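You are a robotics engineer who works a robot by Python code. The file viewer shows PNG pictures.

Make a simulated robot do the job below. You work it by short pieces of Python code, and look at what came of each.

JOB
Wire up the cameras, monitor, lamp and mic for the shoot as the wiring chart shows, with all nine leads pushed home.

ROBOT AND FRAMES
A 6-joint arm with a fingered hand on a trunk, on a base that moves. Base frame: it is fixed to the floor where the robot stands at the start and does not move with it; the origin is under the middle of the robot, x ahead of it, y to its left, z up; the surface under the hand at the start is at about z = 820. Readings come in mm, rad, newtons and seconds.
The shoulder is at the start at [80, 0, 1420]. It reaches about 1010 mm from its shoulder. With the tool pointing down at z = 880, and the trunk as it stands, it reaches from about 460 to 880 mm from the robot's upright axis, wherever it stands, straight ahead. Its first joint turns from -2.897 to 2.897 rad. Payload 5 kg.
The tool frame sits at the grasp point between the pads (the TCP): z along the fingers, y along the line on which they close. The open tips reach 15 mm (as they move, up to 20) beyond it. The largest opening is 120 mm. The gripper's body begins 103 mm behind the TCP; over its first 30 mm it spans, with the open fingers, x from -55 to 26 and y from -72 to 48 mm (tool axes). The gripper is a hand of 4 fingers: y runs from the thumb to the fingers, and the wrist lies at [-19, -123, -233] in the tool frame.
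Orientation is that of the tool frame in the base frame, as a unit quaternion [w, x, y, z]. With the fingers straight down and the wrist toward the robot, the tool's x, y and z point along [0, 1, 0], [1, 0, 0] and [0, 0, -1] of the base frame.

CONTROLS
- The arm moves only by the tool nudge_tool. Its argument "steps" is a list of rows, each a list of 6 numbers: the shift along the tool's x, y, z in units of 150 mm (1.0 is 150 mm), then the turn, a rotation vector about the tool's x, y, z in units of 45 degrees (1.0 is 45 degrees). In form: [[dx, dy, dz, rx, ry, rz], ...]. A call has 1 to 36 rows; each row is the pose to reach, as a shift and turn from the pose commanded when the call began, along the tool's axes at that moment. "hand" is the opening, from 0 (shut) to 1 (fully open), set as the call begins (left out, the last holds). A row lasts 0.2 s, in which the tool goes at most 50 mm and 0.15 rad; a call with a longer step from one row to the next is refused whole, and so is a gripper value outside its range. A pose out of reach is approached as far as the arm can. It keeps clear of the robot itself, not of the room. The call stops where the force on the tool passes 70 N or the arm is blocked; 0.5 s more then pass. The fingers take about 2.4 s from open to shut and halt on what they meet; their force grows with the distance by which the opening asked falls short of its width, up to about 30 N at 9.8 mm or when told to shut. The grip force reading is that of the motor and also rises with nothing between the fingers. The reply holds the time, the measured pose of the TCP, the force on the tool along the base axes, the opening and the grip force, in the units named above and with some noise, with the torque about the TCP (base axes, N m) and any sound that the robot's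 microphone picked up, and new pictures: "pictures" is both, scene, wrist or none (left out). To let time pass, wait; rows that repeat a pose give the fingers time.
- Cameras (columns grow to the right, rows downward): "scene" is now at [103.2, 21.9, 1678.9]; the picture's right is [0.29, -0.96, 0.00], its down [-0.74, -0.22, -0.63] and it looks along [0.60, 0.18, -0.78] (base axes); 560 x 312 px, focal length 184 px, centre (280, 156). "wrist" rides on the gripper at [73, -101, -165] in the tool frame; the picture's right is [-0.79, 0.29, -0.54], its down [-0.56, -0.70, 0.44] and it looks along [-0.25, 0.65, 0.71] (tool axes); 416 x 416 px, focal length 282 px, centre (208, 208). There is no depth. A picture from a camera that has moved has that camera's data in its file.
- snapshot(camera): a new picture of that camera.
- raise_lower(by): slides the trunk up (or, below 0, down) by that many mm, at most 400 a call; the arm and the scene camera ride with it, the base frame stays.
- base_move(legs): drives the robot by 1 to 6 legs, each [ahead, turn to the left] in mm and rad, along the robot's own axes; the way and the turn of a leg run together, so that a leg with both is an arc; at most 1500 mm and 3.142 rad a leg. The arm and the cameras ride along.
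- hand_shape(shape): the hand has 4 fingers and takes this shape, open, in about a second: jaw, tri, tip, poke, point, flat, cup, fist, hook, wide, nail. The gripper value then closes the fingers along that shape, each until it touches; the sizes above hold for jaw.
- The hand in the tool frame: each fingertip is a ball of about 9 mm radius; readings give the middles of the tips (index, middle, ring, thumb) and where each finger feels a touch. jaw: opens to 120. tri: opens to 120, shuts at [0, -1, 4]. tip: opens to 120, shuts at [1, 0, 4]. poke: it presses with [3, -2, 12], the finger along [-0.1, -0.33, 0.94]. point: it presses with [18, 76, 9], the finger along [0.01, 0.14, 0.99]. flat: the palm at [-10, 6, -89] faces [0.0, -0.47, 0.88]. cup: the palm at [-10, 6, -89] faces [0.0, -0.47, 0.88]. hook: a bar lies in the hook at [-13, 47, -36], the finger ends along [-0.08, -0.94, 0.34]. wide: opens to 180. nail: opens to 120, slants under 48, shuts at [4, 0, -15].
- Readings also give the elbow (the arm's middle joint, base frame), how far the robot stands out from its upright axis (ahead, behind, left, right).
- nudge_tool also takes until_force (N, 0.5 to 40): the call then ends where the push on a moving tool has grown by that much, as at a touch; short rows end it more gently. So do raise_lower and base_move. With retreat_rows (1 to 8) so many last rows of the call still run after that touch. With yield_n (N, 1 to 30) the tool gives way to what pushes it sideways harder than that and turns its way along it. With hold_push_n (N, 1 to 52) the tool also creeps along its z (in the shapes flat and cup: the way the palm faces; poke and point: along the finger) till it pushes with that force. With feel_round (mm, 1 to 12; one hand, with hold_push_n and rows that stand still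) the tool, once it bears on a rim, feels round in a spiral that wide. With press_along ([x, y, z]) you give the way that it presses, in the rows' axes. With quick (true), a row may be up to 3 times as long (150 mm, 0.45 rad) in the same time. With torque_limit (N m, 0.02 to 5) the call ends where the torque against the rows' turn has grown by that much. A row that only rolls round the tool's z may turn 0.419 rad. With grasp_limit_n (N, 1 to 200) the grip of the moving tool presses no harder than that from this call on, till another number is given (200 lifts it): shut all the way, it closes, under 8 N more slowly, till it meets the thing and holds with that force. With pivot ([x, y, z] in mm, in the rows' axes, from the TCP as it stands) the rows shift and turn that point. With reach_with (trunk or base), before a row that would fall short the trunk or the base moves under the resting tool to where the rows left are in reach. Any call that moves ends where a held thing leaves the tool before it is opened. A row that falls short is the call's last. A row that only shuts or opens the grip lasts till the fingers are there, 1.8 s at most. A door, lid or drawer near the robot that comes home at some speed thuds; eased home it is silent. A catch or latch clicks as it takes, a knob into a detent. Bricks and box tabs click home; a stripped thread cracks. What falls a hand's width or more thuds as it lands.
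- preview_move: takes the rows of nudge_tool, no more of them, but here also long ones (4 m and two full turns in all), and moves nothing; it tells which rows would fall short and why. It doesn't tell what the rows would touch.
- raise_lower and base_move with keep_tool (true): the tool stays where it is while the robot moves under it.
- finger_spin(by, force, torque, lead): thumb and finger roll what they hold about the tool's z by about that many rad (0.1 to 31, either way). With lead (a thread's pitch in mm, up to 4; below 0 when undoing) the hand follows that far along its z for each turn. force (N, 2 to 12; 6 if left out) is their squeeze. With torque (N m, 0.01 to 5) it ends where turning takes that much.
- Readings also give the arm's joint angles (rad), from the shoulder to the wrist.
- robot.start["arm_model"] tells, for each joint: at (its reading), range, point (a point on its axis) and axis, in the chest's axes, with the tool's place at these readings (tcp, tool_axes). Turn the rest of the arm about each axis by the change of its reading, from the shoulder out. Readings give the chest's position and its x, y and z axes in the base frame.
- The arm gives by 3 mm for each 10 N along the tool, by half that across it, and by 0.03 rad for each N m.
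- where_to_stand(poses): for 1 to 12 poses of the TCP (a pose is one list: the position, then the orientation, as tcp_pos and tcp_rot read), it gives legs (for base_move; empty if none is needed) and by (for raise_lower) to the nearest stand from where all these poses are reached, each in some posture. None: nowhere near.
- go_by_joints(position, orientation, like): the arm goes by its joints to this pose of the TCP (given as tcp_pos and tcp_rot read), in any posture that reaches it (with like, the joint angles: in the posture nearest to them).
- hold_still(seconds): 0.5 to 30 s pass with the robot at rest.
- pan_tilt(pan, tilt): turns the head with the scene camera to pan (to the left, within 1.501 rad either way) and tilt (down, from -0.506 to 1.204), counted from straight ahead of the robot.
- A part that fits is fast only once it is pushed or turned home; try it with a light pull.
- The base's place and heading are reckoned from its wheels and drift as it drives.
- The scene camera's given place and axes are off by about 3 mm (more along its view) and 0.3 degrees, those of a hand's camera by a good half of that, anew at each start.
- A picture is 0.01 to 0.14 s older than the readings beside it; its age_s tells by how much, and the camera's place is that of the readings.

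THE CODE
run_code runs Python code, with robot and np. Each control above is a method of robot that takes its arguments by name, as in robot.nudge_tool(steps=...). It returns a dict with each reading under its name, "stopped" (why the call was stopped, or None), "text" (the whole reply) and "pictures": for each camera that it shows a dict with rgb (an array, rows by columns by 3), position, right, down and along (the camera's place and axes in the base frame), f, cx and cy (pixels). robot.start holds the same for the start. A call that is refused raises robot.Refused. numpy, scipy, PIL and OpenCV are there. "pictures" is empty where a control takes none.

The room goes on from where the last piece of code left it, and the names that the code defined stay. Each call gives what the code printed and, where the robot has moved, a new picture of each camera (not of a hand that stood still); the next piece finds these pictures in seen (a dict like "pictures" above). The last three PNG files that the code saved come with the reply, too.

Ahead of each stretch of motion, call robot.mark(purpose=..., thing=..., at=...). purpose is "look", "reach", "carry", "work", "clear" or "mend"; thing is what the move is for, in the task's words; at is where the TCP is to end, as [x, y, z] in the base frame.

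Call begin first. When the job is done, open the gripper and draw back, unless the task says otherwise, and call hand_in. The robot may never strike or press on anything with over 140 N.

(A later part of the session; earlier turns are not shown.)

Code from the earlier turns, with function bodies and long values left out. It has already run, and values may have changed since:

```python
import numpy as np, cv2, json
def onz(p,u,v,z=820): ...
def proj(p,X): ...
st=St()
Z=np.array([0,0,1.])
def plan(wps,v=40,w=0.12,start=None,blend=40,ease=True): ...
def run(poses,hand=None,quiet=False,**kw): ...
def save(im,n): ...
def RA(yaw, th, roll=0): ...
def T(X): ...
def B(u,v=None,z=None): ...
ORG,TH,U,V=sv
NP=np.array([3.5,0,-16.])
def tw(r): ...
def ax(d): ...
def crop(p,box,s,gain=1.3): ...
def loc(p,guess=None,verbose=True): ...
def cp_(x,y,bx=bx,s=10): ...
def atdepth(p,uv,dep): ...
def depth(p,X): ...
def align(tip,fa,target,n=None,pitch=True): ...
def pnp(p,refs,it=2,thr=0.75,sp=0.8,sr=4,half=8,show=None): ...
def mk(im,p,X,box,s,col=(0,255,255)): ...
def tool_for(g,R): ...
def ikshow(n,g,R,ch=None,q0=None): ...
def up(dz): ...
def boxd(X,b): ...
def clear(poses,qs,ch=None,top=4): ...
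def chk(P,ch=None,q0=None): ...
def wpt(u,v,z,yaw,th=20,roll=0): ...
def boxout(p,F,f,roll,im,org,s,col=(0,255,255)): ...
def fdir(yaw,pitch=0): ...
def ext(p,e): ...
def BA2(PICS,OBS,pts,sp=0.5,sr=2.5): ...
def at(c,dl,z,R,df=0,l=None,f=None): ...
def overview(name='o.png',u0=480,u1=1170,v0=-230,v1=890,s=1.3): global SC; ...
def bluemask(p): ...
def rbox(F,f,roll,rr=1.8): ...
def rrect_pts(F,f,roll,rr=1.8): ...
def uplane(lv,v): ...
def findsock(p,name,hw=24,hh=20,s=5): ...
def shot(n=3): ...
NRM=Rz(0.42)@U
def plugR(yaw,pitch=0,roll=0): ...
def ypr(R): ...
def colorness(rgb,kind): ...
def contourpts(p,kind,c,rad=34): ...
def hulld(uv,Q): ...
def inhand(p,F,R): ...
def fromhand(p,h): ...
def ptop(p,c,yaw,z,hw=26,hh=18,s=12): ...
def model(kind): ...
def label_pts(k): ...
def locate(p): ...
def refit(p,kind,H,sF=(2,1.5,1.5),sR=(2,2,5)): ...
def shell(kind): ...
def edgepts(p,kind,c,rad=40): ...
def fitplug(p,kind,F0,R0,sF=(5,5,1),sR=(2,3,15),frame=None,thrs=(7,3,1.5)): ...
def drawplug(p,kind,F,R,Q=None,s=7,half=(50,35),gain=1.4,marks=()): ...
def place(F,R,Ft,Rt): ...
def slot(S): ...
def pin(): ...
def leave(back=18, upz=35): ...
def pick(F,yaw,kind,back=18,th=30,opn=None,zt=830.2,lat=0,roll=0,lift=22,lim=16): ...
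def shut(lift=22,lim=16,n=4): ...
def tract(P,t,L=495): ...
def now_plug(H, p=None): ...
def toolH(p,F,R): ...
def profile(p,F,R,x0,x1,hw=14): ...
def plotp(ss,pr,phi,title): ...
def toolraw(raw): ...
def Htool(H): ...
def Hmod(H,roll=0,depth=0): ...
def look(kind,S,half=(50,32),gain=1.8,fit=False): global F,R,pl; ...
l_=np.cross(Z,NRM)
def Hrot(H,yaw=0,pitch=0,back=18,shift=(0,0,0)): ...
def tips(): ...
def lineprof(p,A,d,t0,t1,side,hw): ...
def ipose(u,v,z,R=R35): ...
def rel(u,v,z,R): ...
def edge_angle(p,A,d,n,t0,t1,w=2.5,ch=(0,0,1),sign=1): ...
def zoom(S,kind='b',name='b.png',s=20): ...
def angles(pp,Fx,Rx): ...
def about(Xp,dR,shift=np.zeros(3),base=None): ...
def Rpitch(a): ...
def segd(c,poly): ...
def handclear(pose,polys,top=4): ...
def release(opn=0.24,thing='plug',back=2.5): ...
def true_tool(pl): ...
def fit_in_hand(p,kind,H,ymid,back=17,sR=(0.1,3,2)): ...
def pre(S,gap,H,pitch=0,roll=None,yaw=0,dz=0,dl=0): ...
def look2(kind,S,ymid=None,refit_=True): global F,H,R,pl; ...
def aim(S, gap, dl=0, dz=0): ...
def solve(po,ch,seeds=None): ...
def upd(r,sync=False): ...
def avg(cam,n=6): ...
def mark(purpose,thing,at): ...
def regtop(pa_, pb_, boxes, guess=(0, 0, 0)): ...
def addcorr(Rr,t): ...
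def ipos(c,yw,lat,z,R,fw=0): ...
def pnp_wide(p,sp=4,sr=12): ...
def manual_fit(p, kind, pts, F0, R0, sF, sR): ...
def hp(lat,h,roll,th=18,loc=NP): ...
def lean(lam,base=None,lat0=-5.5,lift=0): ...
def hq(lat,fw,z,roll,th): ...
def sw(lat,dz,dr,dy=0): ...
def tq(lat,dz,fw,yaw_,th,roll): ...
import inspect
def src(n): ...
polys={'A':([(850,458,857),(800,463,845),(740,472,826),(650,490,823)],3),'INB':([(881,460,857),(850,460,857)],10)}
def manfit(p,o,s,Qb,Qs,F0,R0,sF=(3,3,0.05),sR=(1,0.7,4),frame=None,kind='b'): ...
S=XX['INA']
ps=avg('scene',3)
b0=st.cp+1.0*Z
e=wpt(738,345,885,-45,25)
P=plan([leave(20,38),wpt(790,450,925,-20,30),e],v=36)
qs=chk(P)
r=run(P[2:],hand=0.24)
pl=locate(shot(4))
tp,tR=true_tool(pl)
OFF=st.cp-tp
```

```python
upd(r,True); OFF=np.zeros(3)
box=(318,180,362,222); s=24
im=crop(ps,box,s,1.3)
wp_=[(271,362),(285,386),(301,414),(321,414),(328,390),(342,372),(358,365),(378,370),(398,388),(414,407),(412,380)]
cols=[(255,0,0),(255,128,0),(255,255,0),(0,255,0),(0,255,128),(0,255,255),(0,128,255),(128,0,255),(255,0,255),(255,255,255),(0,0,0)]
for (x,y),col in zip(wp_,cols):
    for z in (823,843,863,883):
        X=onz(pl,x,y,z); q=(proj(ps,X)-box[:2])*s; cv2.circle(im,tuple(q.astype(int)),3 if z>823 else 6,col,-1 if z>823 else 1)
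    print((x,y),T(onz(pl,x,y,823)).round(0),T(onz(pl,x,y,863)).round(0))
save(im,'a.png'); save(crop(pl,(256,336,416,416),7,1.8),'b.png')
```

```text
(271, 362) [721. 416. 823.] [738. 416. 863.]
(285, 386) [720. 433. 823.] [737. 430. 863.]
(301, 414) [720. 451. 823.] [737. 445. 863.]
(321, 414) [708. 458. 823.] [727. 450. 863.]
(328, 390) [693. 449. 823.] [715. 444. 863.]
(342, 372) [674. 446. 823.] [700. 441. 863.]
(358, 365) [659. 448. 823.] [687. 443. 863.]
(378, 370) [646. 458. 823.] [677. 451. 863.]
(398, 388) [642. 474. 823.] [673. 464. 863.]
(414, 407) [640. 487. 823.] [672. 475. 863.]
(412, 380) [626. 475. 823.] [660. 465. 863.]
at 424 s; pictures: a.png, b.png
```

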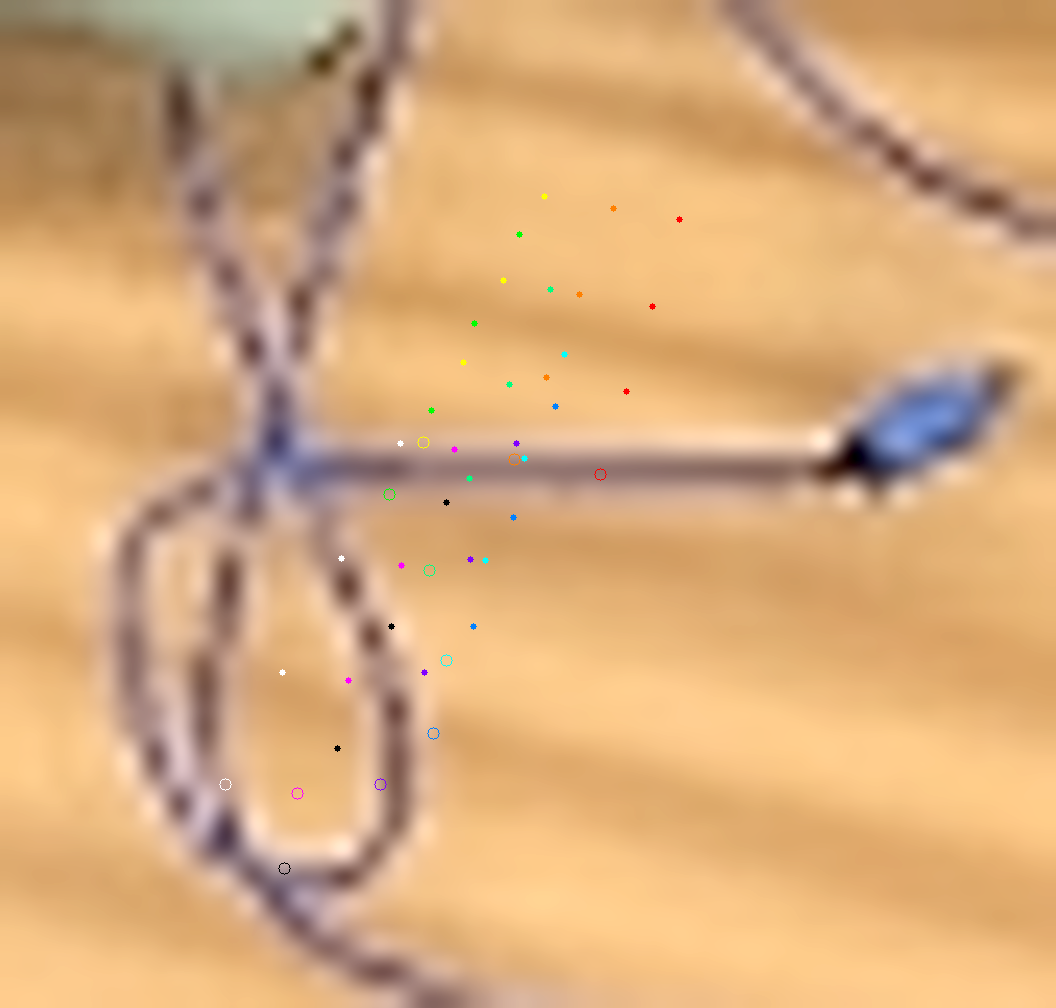

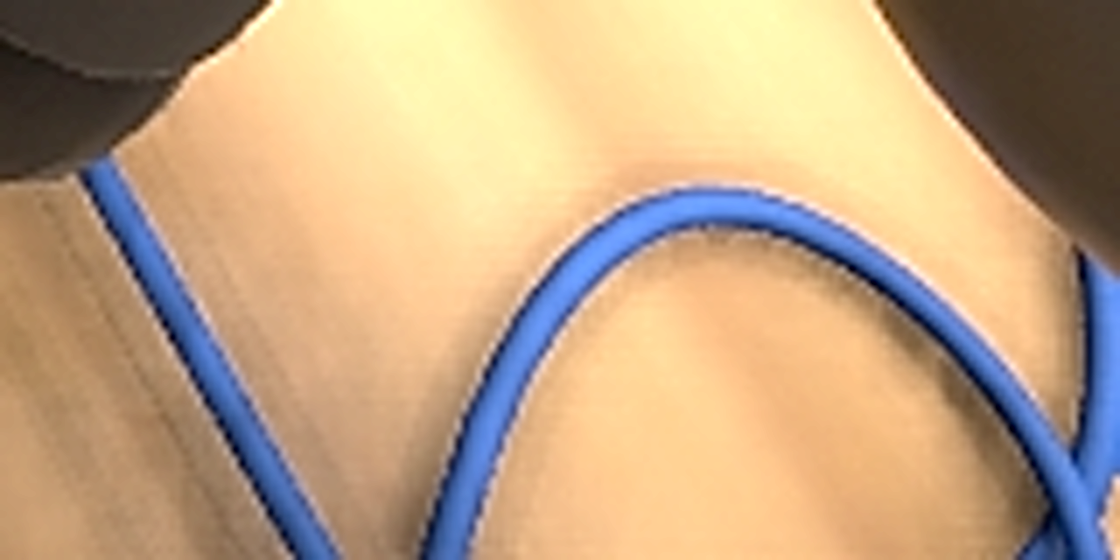

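```python
for nm,(x,y) in dict(relief=(353.4,199.1),body=(356.7,197.7),tip=(359.9,195.9)).items(): print(nm,T(onz(ps,x,y,833)))
pw=shot(4)
Fg=onz(ps,358.6,196.6,830.5); R_=plugR(-56,0,90)
save(np.hstack([crop(pw,(170,255,250,325),9,1.8),cv2.resize(drawplug(pw,'b',Fg,R_,None,s=9,half=(40,35),gain=1.8),(720,630))]),'a.png'); print(T(Fg),pin(),st.cp-st.p)
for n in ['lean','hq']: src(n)
```

```text
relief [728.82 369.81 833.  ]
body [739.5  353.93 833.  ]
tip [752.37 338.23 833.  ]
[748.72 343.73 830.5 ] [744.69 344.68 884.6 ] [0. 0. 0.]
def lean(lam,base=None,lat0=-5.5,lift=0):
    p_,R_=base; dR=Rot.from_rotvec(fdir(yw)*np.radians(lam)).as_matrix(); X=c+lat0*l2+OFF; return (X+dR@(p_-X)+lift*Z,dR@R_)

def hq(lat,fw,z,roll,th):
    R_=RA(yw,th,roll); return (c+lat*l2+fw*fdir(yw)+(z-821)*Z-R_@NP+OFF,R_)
at 424 s; pictures: a.png
```

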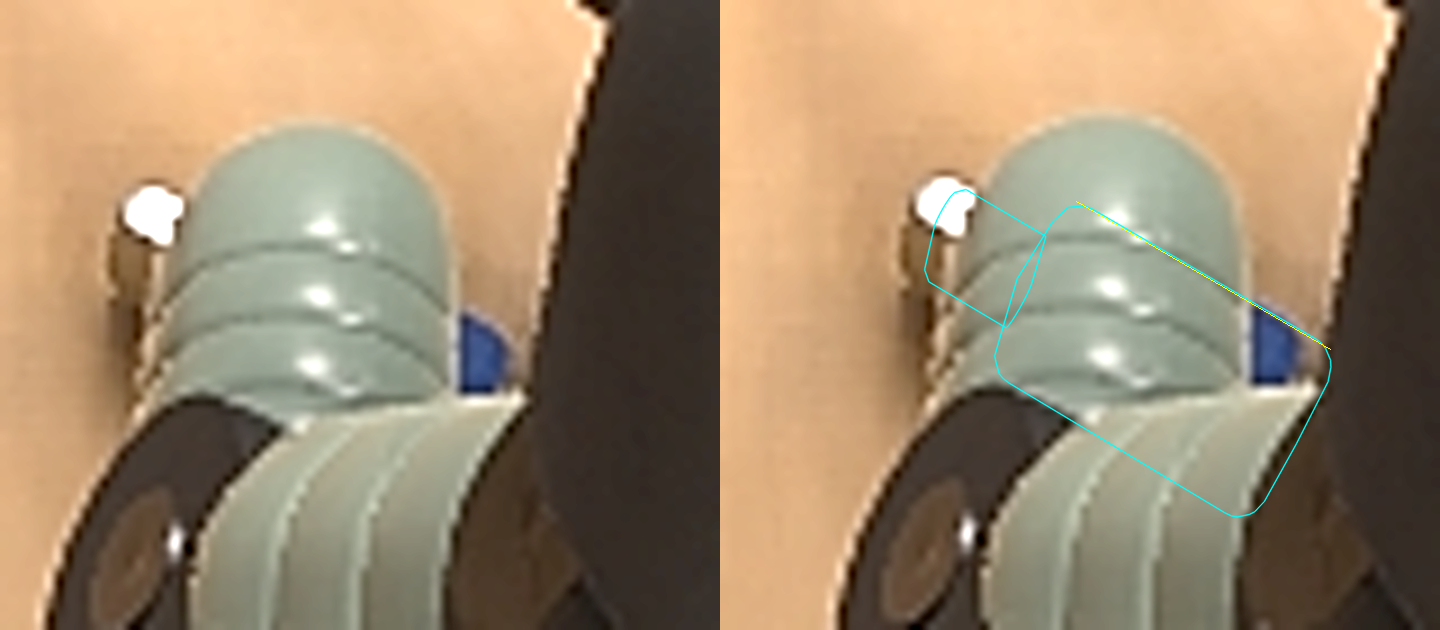

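```python
import time
def sim2d(K,sc,nper=450,trace=False):
    # K: (N,nk,4) keyframes of x,z,roll,gap ; sc: dict of per-case parameters. x right, z up, origin = lower right edge of the upright plug
    N=len(K); rr=sc['rr']; a=9.5-rr; b=5.8-rr; k=10.; f32=np.float32
    lam=np.radians(K[:,0,2]).copy()
    x=-rr+(-b*np.cos(lam)+a*np.sin(lam)); z=rr+(b*np.sin(lam)+a*np.cos(lam))
    fx=np.array([0,8.3,5.0]); fz=np.array([0,-8.3,-8.3]); fr=np.array([9,.7,.7]*2)
    sg=np.array([-1,-1,-1,1,1,1.]); FX=np.r_[fx,fx]; FZ=np.r_[fz,fz]
    mu=np.stack([sc['mb'],sc['mn'],sc['mn']]*2,1); rec=np.array([0,1,1,0,1,1.])*sc['rec'][:,None]
    ft=np.zeros((N,6)); tt=np.zeros((N,4)); cs=np.array([[1,1],[1,-1],[-1,1],[-1,-1.]]); prev=None; dx=dz=dl=np.zeros(N); tr=[]; fmax=np.zeros(N)
    for j in range(K.shape[1]-1):
        for i in range(nper):
            t=(i+1)/nper; h=K[:,j]*(1-t)+K[:,j+1]*t; w=min(1,j+t)
            ro=np.radians(h[:,2:3]); c_,s_=np.cos(ro),np.sin(ro); px=sg*(h[:,3:4]/2+w*sc['eg'][:,None]/2+9-FX+rec); 
            cx=h[:,0:1]+w*sc['ex'][:,None]+px*c_+FZ*s_; cz=h[:,1:2]+w*sc['ez'][:,None]-px*s_+FZ*c_
            if prev is None: prev=(cx,cz)
            cl,sl=np.cos(lam)[:,None],np.sin(lam)[:,None]; rx,rz=cx-x[:,None],cz-z[:,None]
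            lx,lz=rx*cl-rz*sl,rx*sl+rz*cl; qx,qz=np.clip(lx,-b[:,None],b[:,None]),np.clip(lz,-a[:,None],a[:,None])
            ex,ez=lx-qx,lz-qz; d=np.sqrt(ex*ex+ez*ez)+1e-9; nx,nz=(ex*cl+ez*sl)/d,(-ex*sl+ez*cl)/d
            fn=k*np.maximum(0,fr+rr[:,None]-d); ax_,az_=rx-nx*fr,rz-nz*fr
            vx=(cx-prev[0])-(dx[:,None]+dl[:,None]*az_); vz=(cz-prev[1])-(dz[:,None]-dl[:,None]*ax_); prev=(cx,cz)
            ft=np.clip(ft+0.6*k*(vx*nz-vz*nx),-mu*fn,mu*fn); Fx,Fz=-fn*nx+ft*nz,-fn*nz-ft*nx
            bx,bz=cs[:,0]*b[:,None],cs[:,1]*a[:,None]; tx,tz=bx*cl+bz*sl,-bx*sl+bz*cl-rr[:,None]; tn=k*np.maximum(0,-(z[:,None]+tz))
            m_=sc['mt'][:,None]*tn; tt=np.clip(tt-0.6*k*(dx[:,None]+dl[:,None]*tz),-m_,m_)
            SX=Fx.sum(1)+tt.sum(1); SZ=Fz.sum(1)+tn.sum(1)-1; M=(Fx*az_-Fz*ax_).sum(1)+(tt*tz-tn*tx).sum(1)-sc['k']*lam/1.571+sc['m0']
            dx=0.5*dx+SX*0.022; dz=0.5*dz+SZ*0.022; dl=0.5*dl+M*0.022/70; x=x+dx; z=z+dz; lam=lam+dl
            fmax=np.maximum(fmax,tn.sum(1))
        tr.append(np.stack([x,z,np.degrees(lam)],1))
    return np.stack(tr,1),fmax
def cases(n,seed=0,e=1.0):
    g=np.random.default_rng(seed)
    return dict(rr=g.choice([1.5,2.6],n),mb=g.uniform(.7,1.2,n),mn=g.uniform(.08,.3,n),mt=g.uniform(.2,.5,n),k=g.uniform(0,16,n),m0=np.zeros(n),ex=g.normal(0,.7*e,n),ez=g.normal(0,.8*e,n),eg=g.normal(0,.7*e,n),rec=g.uniform(0,1.5,n))
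K0=np.array([[1.9,17.6,25,11],[6.5,22.5,25,18],[10,22.5,25,18],[14,21.3,22,18.5],[15,18,18,19],[12,15.5,12,19.5],[10,13.5,5,20],[10,12,0,20],[10,12,0,16]])
sc=cases(200); t0=time.time(); tr,fm=sim2d(np.repeat(K0[None],200,0),sc); print(time.time()-t0)
print(np.percentile(tr[:,:,2],[10,30,50,70,90],axis=0).round(0)); print(np.percentile(tr[:,:,0],[10,50,90],axis=0).round(0)); ok=np.abs(tr[:,-1,2]-90)<12; print(ok.mean(),ok[sc['k']>10].mean(),ok[sc['k']<5].mean())
```

```text
1.5554583072662354
[[14. 24. 40. 60. 63. 17.  0.  0.]
 [17. 28. 44. 65. 71. 48. 14.  6.]
 [19. 29. 46. 68. 74. 58. 33. 26.]
 [21. 31. 48. 71. 77. 65. 49. 42.]
 [24. 34. 51. 77. 82. 76. 84. 90.]]
[[-4. -2.  1.  4.  5.  5.  5.  7.]
 [-3. -1.  2.  6.  6.  6.  7.  9.]
 [-2.  0.  3.  7.  8.  9. 10. 10.]]
0.17 0.0375 0.38596491228070173
at 424 s; pictures: none, as the robot has not moved
```

```python
def mkK(v):
    # v: g1,g2, then 6 x (x,z,roll)
    g1,g2=v[0],v[1]; w=v[2:].reshape(6,3).copy(); gs=[g1,g1,g1,g1,g2,g2]
    rows=[[1.9,17.6,25,11]]
    for (x,z,ro),g in zip(w,gs):
        ro=np.clip(ro,-15,26); s=abs(np.sin(np.radians(ro))); z=max(z,(g/2+36)*s+1.2,(g/2+9)*s+9.7); rows.append([x,z,ro,g])
    rows.insert(5,rows[4][:3]+[g2]); rows[5][1]=rows[4][1]
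    rows+=[[rows[-1][0],11.5,0,g2],[rows[-1][0],11.5,0,16.5]]
    return np.array(rows)
def score(V,sc,nper=300):
    n=len(sc['k']); K=np.repeat(np.array([mkK(v) for v in V]),n,0); s={k:np.tile(v,len(V)) for k,v in sc.items()}
    tr,fm=sim2d(K,s,nper); e=np.abs(tr[:,:,2]-90)
    f=np.exp(-(e[:,-1]/14)**2)*(tr[:,-1,1]<8)+0.25*np.exp(-(e[:,3:]/25)**2).mean(1)-0.004*np.maximum(0,fm-25)
    return f.reshape(len(V),n).mean(1),(e[:,-1]<10).reshape(len(V),n).mean(1)
mu_=np.array([18,20, 6.5,22.5,25, 13,22,25, 19,20,22, 19,17,18, 17,16,14, 14,14,8.]); sd_=np.array([3,2]+[2.5,1.5,4]*6,float); rng=np.random.default_rng(1); gen=0
def cem(ng):
    global mu_,sd_,gen
    for _ in range(ng):
        sc=cases(24,seed=100+gen); sc['k']=np.linspace(3,16,24); V=mu_+sd_*rng.normal(size=(64,len(mu_))); V[0]=mu_
        f,ok=score(V,sc); i=np.argsort(-f)[:10]; mu_=V[i].mean(0); sd_=0.6*sd_+0.4*np.maximum(V[i].std(0),0.3); gen+=1
        print(gen,round(f[0],2),round(ok[0],2),f[i[:3]].round(2),ok[i[:3]].round(2))
t0=time.time(); cem(6); print(time.time()-t0); print(mkK(mu_).round(1))
```

```text
1 0.53 0.38 [0.83 0.74 0.7 ] [0.62 0.46 0.46]
2 0.63 0.42 [0.85 0.83 0.83] [0.62 0.67 0.67]
3 0.9 0.79 [0.98 0.96 0.96] [0.79 0.75 0.83]
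4 0.97 0.75 [1.01 1.01 1.  ] [0.79 0.79 0.79]
5 1.08 0.83 [1.09 1.08 1.07] [0.88 0.83 0.88]
6 0.94 0.75 [0.94 0.94 0.94] [0.79 0.79 0.75]
30.083293676376343
[[ 1.9 17.6 25.  11. ]
 [ 6.1 21.1 23.3 17.2]
 [ 9.4 21.4 23.1 17.2]
 [19.1 18.9 20.  17.2]
 [21.2 15.9 15.2 17.2]
 [21.2 15.9 15.2 22.8]
 [11.4 17.9 15.8 22.8]
 [13.5 17.3  2.9 22.8]
 [13.5 11.5  0.  22.8]
 [13.5 11.5  0.  16.5]]
at 424 s; pictures: none, as the robot has not moved
```

```python
cem(8); K1=mkK(mu_); print(K1.round(1))
sc=cases(400,seed=7); tr,fm=sim2d(np.repeat(K1[None],400,0),sc,400); ok=np.abs(tr[:,-1,2]-90)<10
for lo,hi in ((0,5),(5,9),(9,12),(12,16)): m=(sc['k']>=lo)&(sc['k']<hi); print(lo,hi,ok[m].mean().round(2))
m=sc['k']>10; print(np.percentile(tr[m,:,2],[10,50,90],axis=0).round(0)); print(np.percentile(tr[m,:,0],[10,50,90],axis=0).round(0)); print(np.percentile(fm,[50,90]))
print('mn<mt',ok[m&(sc['mn']<sc['mt'])].mean(),ok[m&(sc['mn']>sc['mt'])].mean())
```

```text
7 1.11 0.96 [1.15 1.14 1.13] [0.92 0.92 0.92]
8 1.07 0.88 [1.13 1.11 1.11] [0.96 0.92 0.92]
9 1.02 0.83 [1.04 1.04 1.04] [0.83 0.79 0.83]
10 0.91 0.71 [0.96 0.95 0.94] [0.79 0.75 0.79]
11 1.0 0.79 [1.03 1.02 1.01] [0.83 0.79 0.79]
12 1.0 0.83 [1.06 1.03 1.03] [0.92 0.83 0.79]
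13 1.07 0.83 [1.11 1.08 1.08] [0.92 0.88 0.88]
14 1.14 1.0 [1.16 1.16 1.16] [0.96 1.   1.  ]
[[ 1.9 17.6 25.  11. ]
 [ 7.1 20.6 23.9 18.7]
 [10.  21.2 22.4 18.7]
 [21.6 18.4 19.7 18.7]
 [22.  15.3 16.8 18.7]
 [22.  15.3 16.8 22.5]
 [13.1 16.9 14.2 22.5]
 [13.3 18.4 -2.9 22.5]
 [13.3 11.5  0.  22.5]
 [13.3 11.5  0.  16.5]]
0 5 1.0
5 9 0.98
9 12 0.86
12 16 0.53
[[19. 28. 72. 89. 86. 64. 73. 31. 18.]
 [24. 33. 78. 90. 88. 73. 83. 84. 84.]
 [28. 38. 83. 91. 89. 80. 85. 89. 89.]]
[[-3. -1.  5.  7.  7.  5.  6.  8. 11.]
 [-2. -0.  7.  8.  7.  6.  8. 11. 13.]
 [-1.  1.  8.  9.  9.  7.  9. 12. 14.]]
[27.72 43.71]
mn<mt 0.6766917293233082 0.21428571428571427
at 424 s; pictures: none, as the robot has not moved
```

```python
tp,tR=true_tool(pw); OFF=st.cp-tp; print(OFF)
yw=-55; Fb=B(750.5,341,830.5); c=Fb-14*fdir(yw); R0=RA(yw,21)
P=plan([at(c,0,852,R0),at(c,0,838.5,R0)],v=18,blend=10); qs=chk(P); print(qs.min(0))
J=Fb-38*fdir(yw); W=[]
for a,du in ((-40,-3),(-20,-8),(2,-13)):
    cc=J+du*U+24*fdir(a); W.append(at(cc,0,840,RA(a,20)))
P2=plan(W,v=20,start=P[-1],blend=10); chk(P+P2); print(T(cc),handclear(P2[-1],polys))
assert qs[:,5].min()>-2.0
mark('mend','blue lead plug for GREY CAMERA VIDEO: tip it flat',P[-1][0])
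r=run(P,hand=0.22,quiet=True); print(pin())
r=run([(st.cp,st.cR)]*2,hand=0,grasp_limit_n=8); print(tw(r))
```

```text
[-0.46 -0.75  1.42]
n 4 worst 0.0 qend [0.22, 0.42, 0.0, 1.25, -0.72, -1.84, 2.29] maxstep 0.1
clear [('thk', 'table', 17, 3), ('ring', 'table', 18, 3), ('dip', 'table', 19, 3), ('ringp', 'table', 22, 3)]
[ 0.22  0.35  0.    1.25 -0.77 -1.86  2.12]
n 14 worst 0.0 qend [0.33, 0.07, 0.0, 1.75, -0.5, -1.3, 1.33] maxstep 0.12
clear [('thk', 'table', 17, 3), ('ring', 'table', 18, 3), ('dip', 'table', 19, 3), ('ringp', 'table', 22, 3)]
[739.69 372.97 830.5 ] [(19, 'thk', 'table'), (20, 'ring', 'table'), (21, 'dip', 'table'), (24, 'ringp', 'table')]
[743.14 353.61 839.08]
clock: 427.0 | tcp_pos: [771.7, 268.7, 822.8] | contact_force: [0.3, 0.5, 0.0] | mean force: [-0.08, 0.06, 0.14] | ft_torque: [-0.01, -0.02, 0.01] | width: 6.4 | finger_force: 7.9 | touch: [[3.7, 2.6, -13.1], -, -, [2.2, -8.1, -16.1]] | joint angles: [0.216, 0.422, 0.0, 1.243, -0.724, -1.838, 2.307] | joints allow a turn about the tool's z of: [0.698, -5.061]
[[741.7, 351.2, 836.3], None, None, [749.1, 359.4, 838.6]]
at 427 s; pictures: scene, wrist
```

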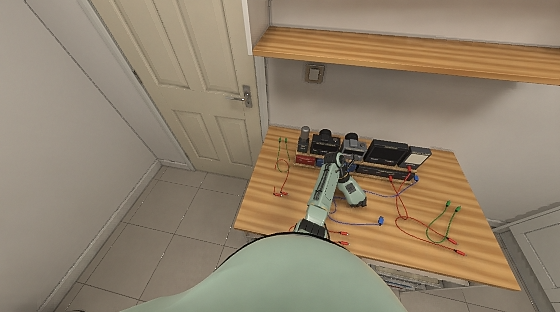

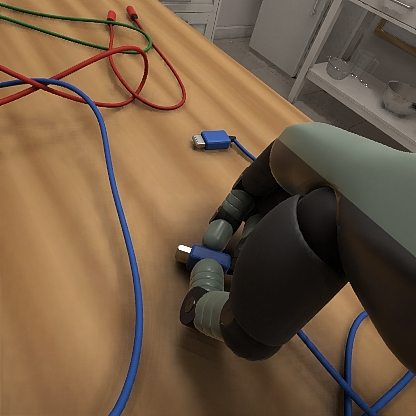

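```python
P2=plan(W,v=20,blend=10); mark('mend','blue lead plug for GREY CAMERA VIDEO: tip it flat',P2[-1][0])
r=run(P2); print(pin())
pl=locate(shot(4)); tp,tR=true_tool(pl); OFF=st.cp-tp; print(OFF, T(tp+tR@NP))
F,R,Q,e=fitplug(pl,'b',B(753,373,832),plugR(4,0,90),sF=(3,3,0.05),sR=(2,3,4),frame=np.eye(3),thrs=(9,5,3,1.5)); print(T(F),ypr(R),e,len(Q))
save(drawplug(pl,'b',F,R,Q,s=9,gain=2.2),'a.png'); overview('c.png',540,950,200,750,2); save(crop(pl,(0,0,416,416),2.2,1.8),'b.png')
```

```text
clock: 429.4 | tcp_pos: [771.5, 288.3, 823.4] | contact_force: [-1.2, 0.2, -0.4] | ft_torque: [0.0, -0.01, -0.01] | width: 6.6 | finger_force: 7.3 | touch: [[3.7, 3.0, -13.5], -, -, [2.5, -9.6, -15.6]] | joint angles: [0.326, 0.073, 0.0, 1.744, -0.51, -1.3, 1.339] | joints allow a turn about the tool's z of: [1.396, -3.665]
[740.06 371.   839.63]
pnp n 11 med err 0.14 x [-0.15 -1.16  0.11 -0.35 -0.26 -1.02]
[1.18 1.79 2.21] [738.33 370.29 839.21]
[751.65 373.4  832.  ] [ 2.   -2.51 91.41] 0.41931016622203565 66
at 429 s; pictures: scene, wrist, a.png, c.png, b.png
```

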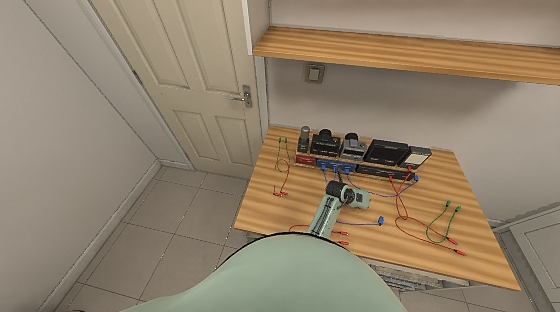

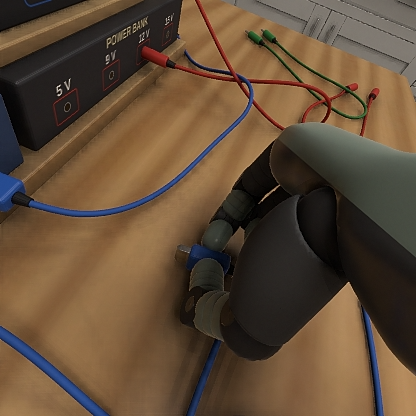

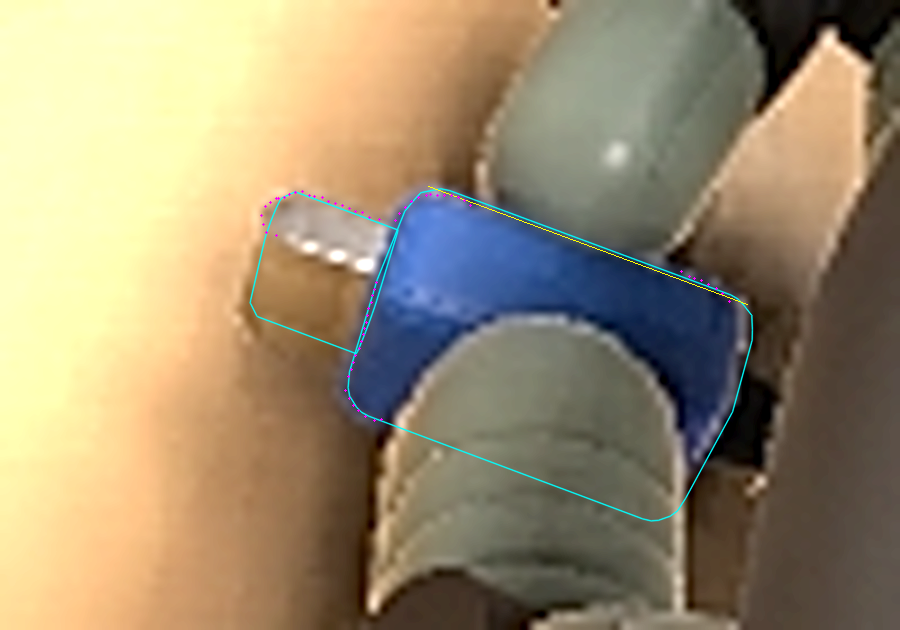

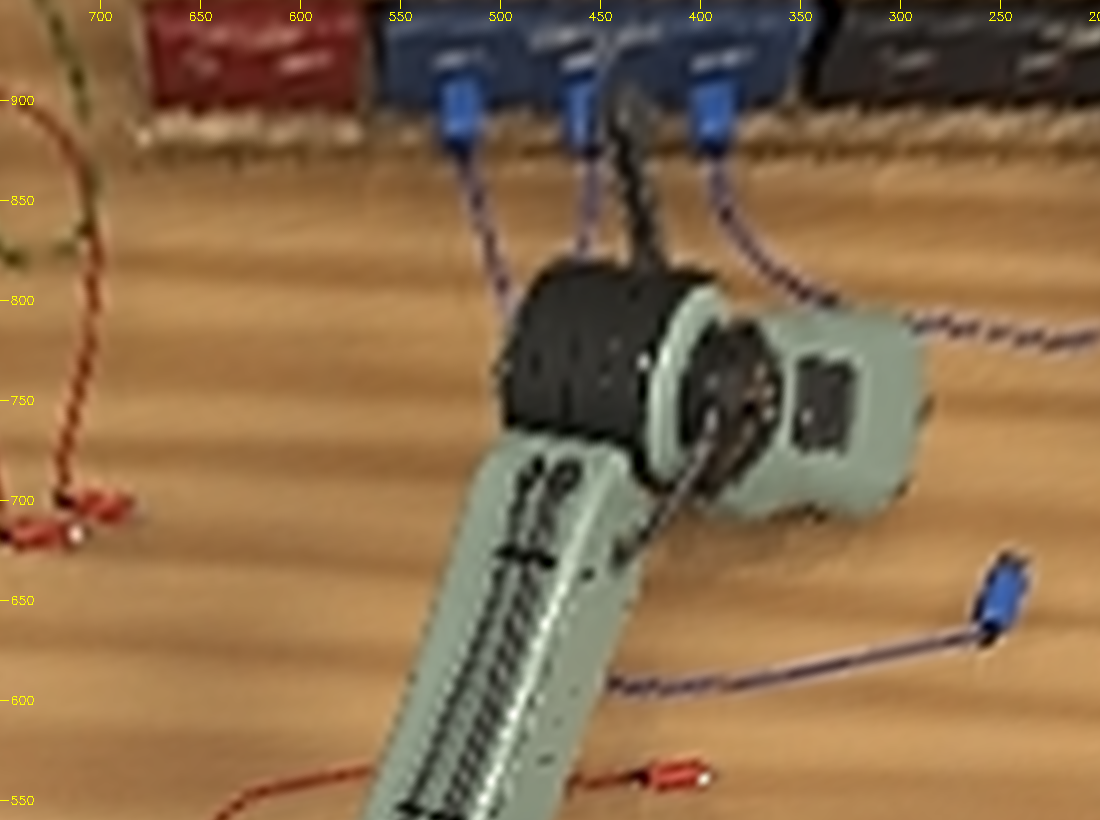

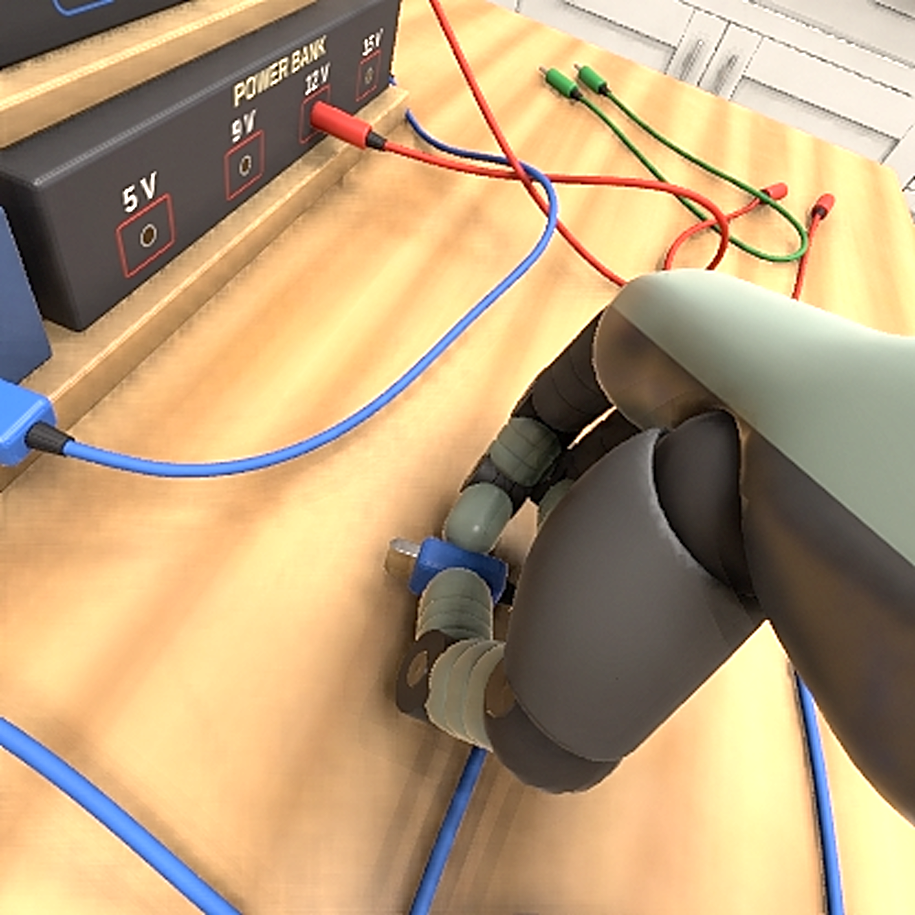

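```python
yw=2; l2=np.cross(Z,fdir(yw)); MP=np.array([3.5,-1.7,-16]); c0=tp+tR@MP-5.8*l2; c0[2]=821
def cs(x,z,ro,th=20,fw=0):
    R_=RA(yw,th,ro); return (c0-x*l2+z*Z+fw*fdir(yw)-R_@MP+OFF,R_)
mark('mend','blue lead plug for GREY CAMERA VIDEO: tip it flat',cs(22,16,17)[0])
r=run([cs(-3.8,18,6),cs(-1.5,18,13),cs(0.8,18,20),cs(1.8,18.1,23.5)],quiet=True); print(pin(),r['contact_force'],tw(r))
r=run([cs(7.1,20.8,23.5),cs(10,21.2,22.4),cs(16,20,21),cs(21,18.6,19.7),cs(21.5,17,18),cs(21.5,15.6,16.8)],hand=0.156,until_force=3); print(pin(),tw(r))
pl=locate(shot(4)); tp,tR=true_tool(pl); m=tp+tR@MP-c0; print('M',-m@l2,m[2],st.cp-tp)
F,R,Q,e=fitplug(pl,'b',c0-7*l2+13.5*fdir(yw)+5.7*Z,plugR(2,0,0),sF=(3,3,0.05),sR=(3,1,6),frame=np.eye(3),thrs=(9,5,3,1.5)); print(T(F),ypr(R),e,len(Q),'x',-(F-c0)@l2)
save(drawplug(pl,'b',F,R,Q,s=10,gain=2.2),'a.png')
```

```text
[741.58 363.54 839.02] [0.9, 0.0, 0.5] [[743.3, 362.2, 835.5], None, None, [740.8, 372.2, 841.4]]
STOPPED stopped in row 6: the force on the tool changed by as much as was asked; the commanded pose now lies on the row's line, as far along as the tool got
clock: 432.7 | tcp_pos: [770.0, 267.3, 822.8] | contact_force: [-0.3, 0.4, 1.6] | ft_torque: [-0.01, 0.04, -0.03] | width: 19.2 | finger_force: 0.1 | touch: [-, -, -, [-2.1, -11.6, -6.0]] | joint angles: [0.522, 0.182, 0.0, 1.684, -0.154, -1.438, 1.171] | joints allow a turn about the tool's z of: [1.222, -3.665] | stopped in row 6: the force on the tool changed by as much as was asked; the commanded pose now lies on the row's line, as far along as the tool got
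[741.03 345.01 838.26] [None, None, None, [738.7, 359.4, 831.0]]
pnp n 6 med err 0.18 x [-0.07 -0.39 -0.35 -0.18  2.01 -0.72]
M 20.3374270248378 18.22016799685889 [ 2.04  0.57 -0.43]
[749.05 358.53 826.7 ] [14.97 -0.18 -0.45] 0.5769420174255385 19 x 8.028484305879855
at 433 s; pictures: scene, wrist, a.png
```

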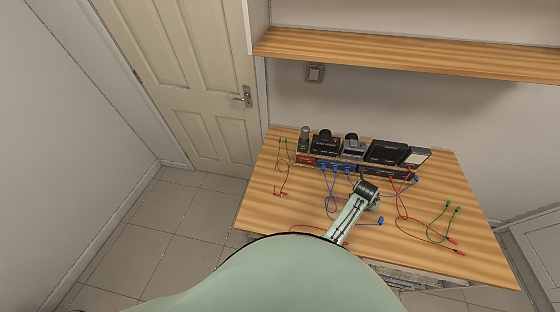

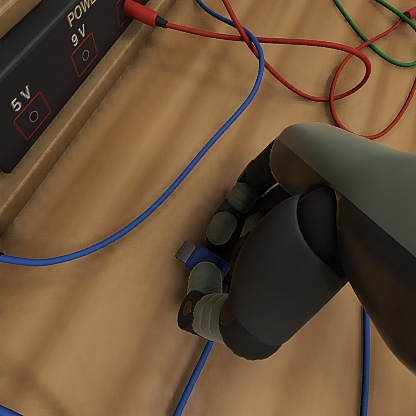

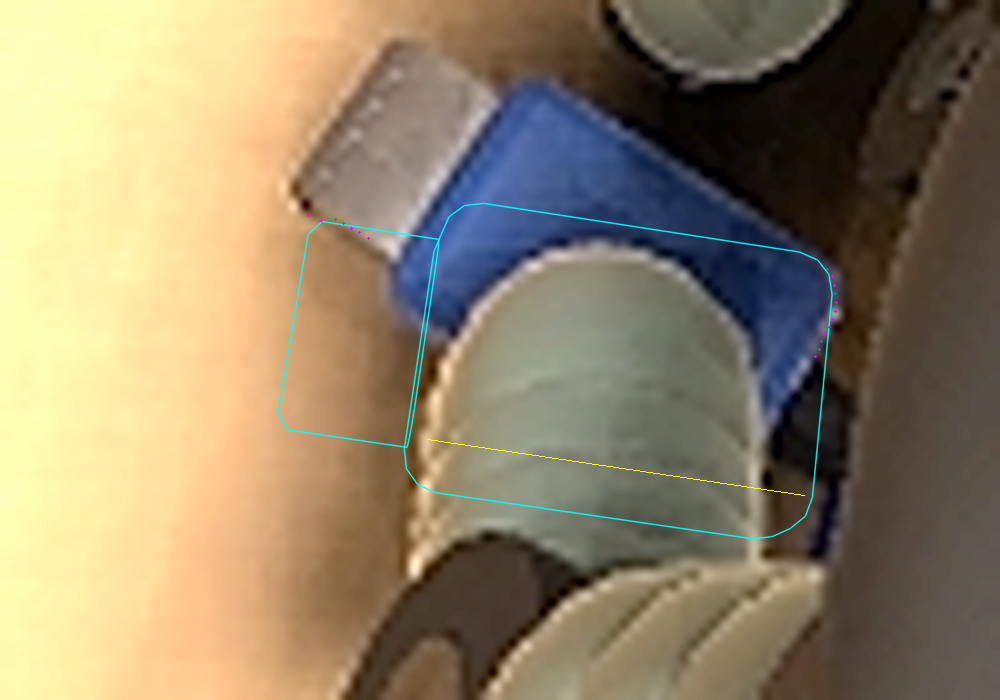

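```python
cc=proj(pl,F-6*R[:,0]); o=np.array([int(np.clip(cc[0]-50,0,316)),int(np.clip(cc[1]-35,0,346))])
Qb=[(535,78),(640,143),(780,235),(835,285),(830,330),(770,420),(505,90),(392,268),(397,302),(440,335)]
Qs=[(405,38),(480,85),(375,60),(330,125),(293,188),(310,212),(380,248)]
F,R=manfit(pl,o,10,Qb,Qs,c0-15*l2+13.5*fdir(yw)+5.7*Z,plugR(-10),sF=(5,5,0.05),sR=(8,1.5,10)); print(T(F),ypr(R))
save(drawplug(pl,'b',F,R,None,s=10,gain=2.2),'a.png')
def inplug(X): return (R.T@(X-F)).round(1)
tw_=[tp+tR@np.array(t) for t in st.r['fingertips']]; print('index',inplug(tw_[0]),'thumb',inplug(tw_[3]),'touch',inplug(tp+tR@np.array([-2.1,-11.6,-6.0])))
```

```text
res [ 0.  -0.2 -0.  -0.3  0.2 -0.1  0.3 -0.2 -0.4 -0.5 -0.5 -0.6  0.   0.
  0.2  0.1 -0.8]
[751.79 347.46 826.7 ] [-10.59   0.1   -9.35]
index [ -8.  -22.5   2.1] thumb [-16.7   9.4  18.6] touch [-16.8   7.4   6.1]
at 433 s; pictures: a.png
```

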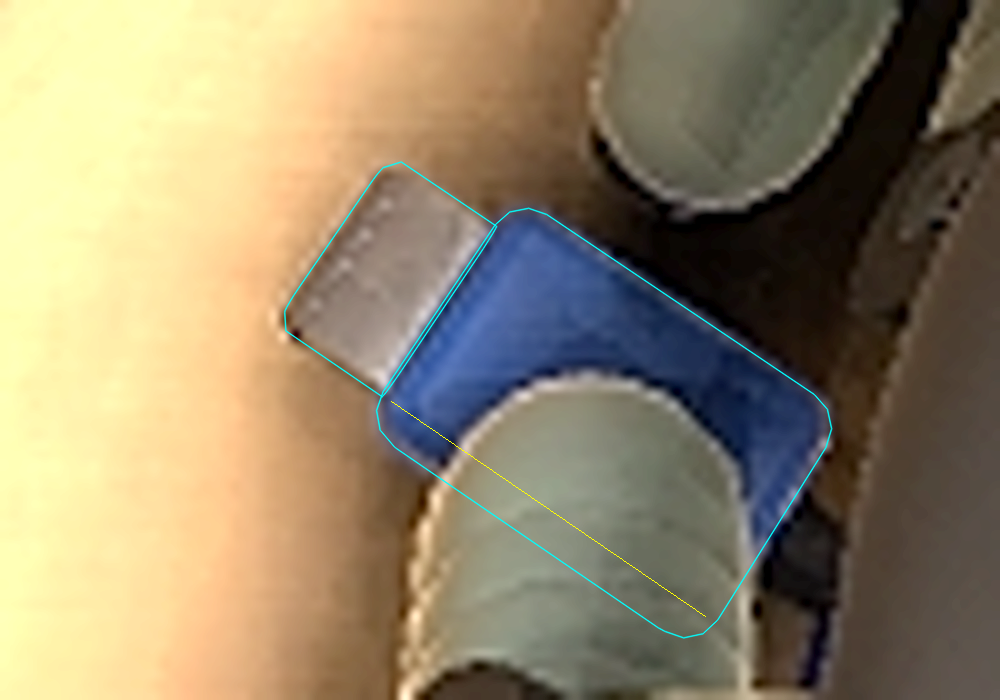

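```python
s_=inspect.getsource(sim2d).replace("def sim2d(","def sim2e(").replace("    fx=np.array","    lam=np.full(N,np.pi/2); x=np.zeros(N); z=np.full(N,5.8)\n    fx=np.array",1).replace("w=min(1,j+t)","w=1.0").replace("cz=h[:,1:2]+w*sc['ez'][:,None]","cz=h[:,1:2]+min(1,j+t)*sc['ez'][:,None]")
exec(s_)
def test(K,n=300,seed=3):
    sc=cases(n,seed,e=0.8); sc['rec']*=0.5; tr,fm=sim2e(np.repeat(np.array(K,float)[None],n,0),sc,300); ok=np.abs(tr[:,-1,2]-90)<10
    print([ok[(sc['k']>=lo)&(sc['k']<hi)].mean().round(2) for lo,hi in ((0,5),(5,9),(9,12),(12,16))],'force',np.percentile(fm,[50,90]).round(0),np.percentile(tr[:,:,2],10,axis=0).round(0))
S0=[4.8,17.1,18,19]
for g in (19,20,22.3):
    for dx in (0,-3,-6):
        print(g,dx,end=' '); test([S0,[3+dx*0.5-(g-19)/2,16.3,16,g],[1+dx-(g-19)/2,14,9,g],[dx-(g-19)/2,11.5,0,g],[dx-(g-19)/2,11.5,0,16.5]])
```

```text
19 0 [np.float64(0.98), np.float64(0.88), np.float64(0.19), np.float64(0.0)] force [11. 23.] [71. 55. 19.  5.]
19 -3 [np.float64(0.98), np.float64(0.86), np.float64(0.32), np.float64(0.0)] force [ 4. 12.] [66. 34.  8.  3.]
19 -6 [np.float64(1.0), np.float64(0.95), np.float64(0.51), np.float64(0.02)] force [2. 8.] [63. 37. 12.  4.]
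20 0 [np.float64(0.97), np.float64(0.75), np.float64(0.13), np.float64(0.0)] force [ 5. 20.] [67. 38. 10.  4.]
20 -3 [np.float64(1.0), np.float64(0.83), np.float64(0.17), np.float64(0.0)] force [2. 8.] [63. 33.  7.  3.]
20 -6 [np.float64(1.0), np.float64(0.94), np.float64(0.38), np.float64(0.01)] force [2. 4.] [61. 38. 17.  4.]
22.3 0 [np.float64(1.0), np.float64(0.77), np.float64(0.0), np.float64(0.0)] force [2. 5.] [62. 31.  5.  1.]
22.3 -3 [np.float64(1.0), np.float64(0.8), np.float64(0.04), np.float64(0.0)] force [2. 3.] [61. 38. 12.  4.]
22.3 -6 [np.float64(1.0), np.float64(0.82), np.float64(0.08), np.float64(0.0)] force [2. 3.] [61. 39. 20.  4.]
at 433 s; pictures: none, as the robot has not moved
```

```python
def mkK(v):
    g1,g2=v[0],v[1]; w=v[2:].reshape(5,3).copy(); rows=[S0]
    def row(x,z,ro,g):
        ro=np.clip(ro,-16,24); s=abs(np.sin(np.radians(ro))); return [x,max(z,(g/2+36)*s+1.2,(g/2+9)*s+9.7),ro,g]
    rows+=[row(*w[0],g1),row(*w[1],g1),row(*w[2],g2),row(*w[3],g2),row(*w[4],g2)]
    rows+=[[rows[-1][0],11,0,g2],[rows[-1][0],11,0,15.5]]
    return np.array(rows)
def score(V,sc,nper=260):
    n=len(sc['k']); K=np.repeat(np.array([mkK(v) for v in V]),n,0); s={k:np.tile(v,len(V)) for k,v in sc.items()}
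    tr,fm=sim2e(K,s,nper); e=np.abs(tr[:,:,2]-90); good=(e[:,-1]<10)&(np.abs(tr[:,-1,0]-K[:,-1,0])<4)
    f=np.exp(-(e[:,-1]/14)**2)*(np.abs(tr[:,-1,0]-K[:,-1,0])<4)+0.25*np.exp(-(e/25)**2).mean(1)-0.004*np.maximum(0,fm-35)
    return f.reshape(len(V),n).mean(1),good.reshape(len(V),n).mean(1)
def cem(ng):
    global mu_,sd_,gen
    for _ in range(ng):
        sc=cases(28,seed=100+gen,e=0.7); sc['k']=np.linspace(8,20,28); sc['rec']*=0.6; sc['mn']=np.minimum(sc['mn'],sc['mt']+0.03); V=mu_+sd_*rng.normal(size=(72,len(mu_))); V[0]=mu_
        f,ok=score(V,sc); i=np.argsort(-f)[:10]; mu_=V[i].mean(0); sd_=0.65*sd_+0.35*np.maximum(V[i].std(0),0.3); gen+=1
    print(gen,round(f[0],2),round(ok[0],2),f[i[:3]].round(2),ok[i[:3]].round(2)); print(mkK(mu_).round(1))
res={}
for nm,m0 in dict(left=[13,19, 4,19,6, 2,19.5,-8, -2,17.5,-14, -4,16,-14, -5,13,-6],right=[15.5,19.5, 4,17,18, 2,17,18, -3,16,16, -7,14,10, -9,12,4]).items():
    mu_=np.array(m0,float); sd_=np.array([2,1.5]+[2,1,4]*5,float); t0=time.time(); cem(11); res[nm]=mu_.copy(); print(nm,time.time()-t0)
```

```text
25 1.19 0.96 [1.21 1.21 1.21] [1. 1. 1.]
[[  4.8  17.1  18.   19. ]
 [  1.5  18.2  -1.4  14.1]
 [  0.7  19.8  -7.1  14.1]
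 [ -1.1  16.3 -16.   15.9]
 [  0.3  15.9 -12.4  15.9]
 [  2.8  14.4  -3.5  15.9]
 [  2.8  11.    0.   15.9]
 [  2.8  11.    0.   15.5]]
left 83.84856367111206
36 1.12 0.89 [1.16 1.15 1.15] [0.96 0.93 0.93]
[[  4.8  17.1  18.   19. ]
 [  5.5  16.5  15.7  12.1]
 [  8.4  16.2  12.6  12.1]
 [ -3.5  20.1   0.1  16.9]
 [-16.8  16.2  -4.6  16.9]
 [ -8.6  12.5  -0.3  16.9]
 [ -8.6  11.    0.   16.9]
 [ -8.6  11.    0.   15.5]]
right 75.49767088890076
at 433 s; pictures: none, as the robot has not moved
```

```python
print(st.r['fingertips'])
s2=s_.replace("def sim2e(","def sim2e(").replace("min(1,j+t)*sc['ez'][:,None]","min(1,j+t)*(sc['ez'][:,None]+(sg>0)*sc['ei'][:,None])"); exec(s2)
def cases2(n,seed,klo=6):
    sc=cases(n,seed,e=1.0); g=np.random.default_rng(seed+1); sc['k']=np.linspace(klo,20,n); sc['rec']*=1.2; sc['mn']=np.minimum(sc['mn'],sc['mt']+0.05); sc['ei']=g.normal(0,0.9,n); return sc
def cem(ng):
    global mu_,sd_,gen
    for _ in range(ng):
        sc=cases2(36,100+gen); V=mu_+sd_*rng.normal(size=(60,len(mu_))); V[0]=mu_; V[:,0]=np.minimum(V[:,0],16); V[:,1]=V[:,0] if SAME else np.maximum(V[:,1],V[:,0]+3.2)
        f,ok=score(V,sc); i=np.argsort(-f)[:9]; mu_=V[i].mean(0); sd_=0.65*sd_+0.35*np.maximum(V[i].std(0),0.3); gen+=1
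    sc=cases2(400,5,0); f,ok=score(mu_[None],sc); print(f,ok); print(mkK(mu_).round(1))
for SAME in (True,False):
    mu_=res['left'].copy(); mu_[:2]=(15,15) if SAME else (13,16.5); sd_=np.array([1.2,1.2]+[1.5,1,3]*5,float); cem(9); res[SAME]=mu_.copy()
```

```text
[[3.5, 17.9, -15.1], [-10.3, -4.5, -56.6], [-33.2, -9.0, -66.1], [2.2, -19.0, -15.4]]
[1.19] [0.98]
[[  4.8  17.1  18.   19. ]
 [  2.1  18.2  -1.2  15.5]
 [  0.8  19.1  -5.7  15.5]
 [ -0.4  17.1 -16.   15.5]
 [  1.   16.9  -9.3  15.5]
 [  3.6  14.5  -5.5  15.5]
 [  3.6  11.    0.   15.5]
 [  3.6  11.    0.   15.5]]
[1.17] [0.96]
[[  4.8  17.1  18.   19. ]
 [  1.6  18.8  -1.8  13.1]
 [  0.2  19.4  -7.6  13.1]
 [  0.8  17.3 -16.   16.5]
 [  1.2  15.4  -8.9  16.5]
 [  3.6  13.7  -4.7  16.5]
 [  3.6  11.    0.   16.5]
 [  3.6  11.    0.   15.5]]
at 433 s; pictures: none, as the robot has not moved
```

```python
MP=np.array([2.85,-0.55,-15.25]); yp=ypr(R)[0]; yw=yp-2; l2=np.cross(Z,fdir(yp)); c0=F-16.5*fdir(yp); c0[2]=821
OFF=st.cp-tp; m=tp+tR@MP-c0; print('M now',-m@l2,m@fdir(yp),m[2]); dz=np.clip(m[2]-16.9,-1.5,1.5); OFF=OFF+dz*Z
W=[cs(2.1,18.3,-1.2),cs(0.8,19.1,-5.7),cs(-0.3,17.4,-14)]
P=plan(W,v=6,w=0.1,blend=1,ease=False); print(len(P)); chk(P)
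mark('mend','blue lead plug for GREY CAMERA VIDEO: catch it flat',P[-1][0])
r=run(P,hand=15.5/120,until_force=10); print(pin(),tw(r))
pl=locate(shot(4)); save(drawplug(pl,'b',F,plugR(yp),None,s=10,gain=2.2),'a.png')
```

```text
M now 4.782237741496533 4.1027453795184545 16.987971316326707
7
n 7 worst 0.0 qend [0.2, 0.13, 0.0, 1.56, -0.9, -1.38, 1.7] maxstep 0.11
clear [('thk', 'table', 5, 6), ('dip', 'table', 9, 0), ('ringp', 'table', 11, 0), ('ring', 'table', 12, 0)]
clock: 434.7 | tcp_pos: [766.4, 264.3, 826.8] | contact_force: [0.5, 2.0, 7.6] | ft_torque: [0.08, 0.01, -0.04] | width: 15.6 | finger_force: 0.1 | touch: [-, -, -, [-2.2, -11.7, -8.1]] | joint angles: [0.202, 0.134, 0.0, 1.571, -0.899, -1.388, 1.696] | joints allow a turn about the tool's z of: [1.571, -4.189]
[738.44 351.   842.53] [None, None, None, [737.9, 360.4, 830.6]]
pnp n 7 med err 0.13 x [ 0.01 -0.15 -0.1   0.84  0.57 -0.15]
at 435 s; pictures: scene, wrist, a.png
```

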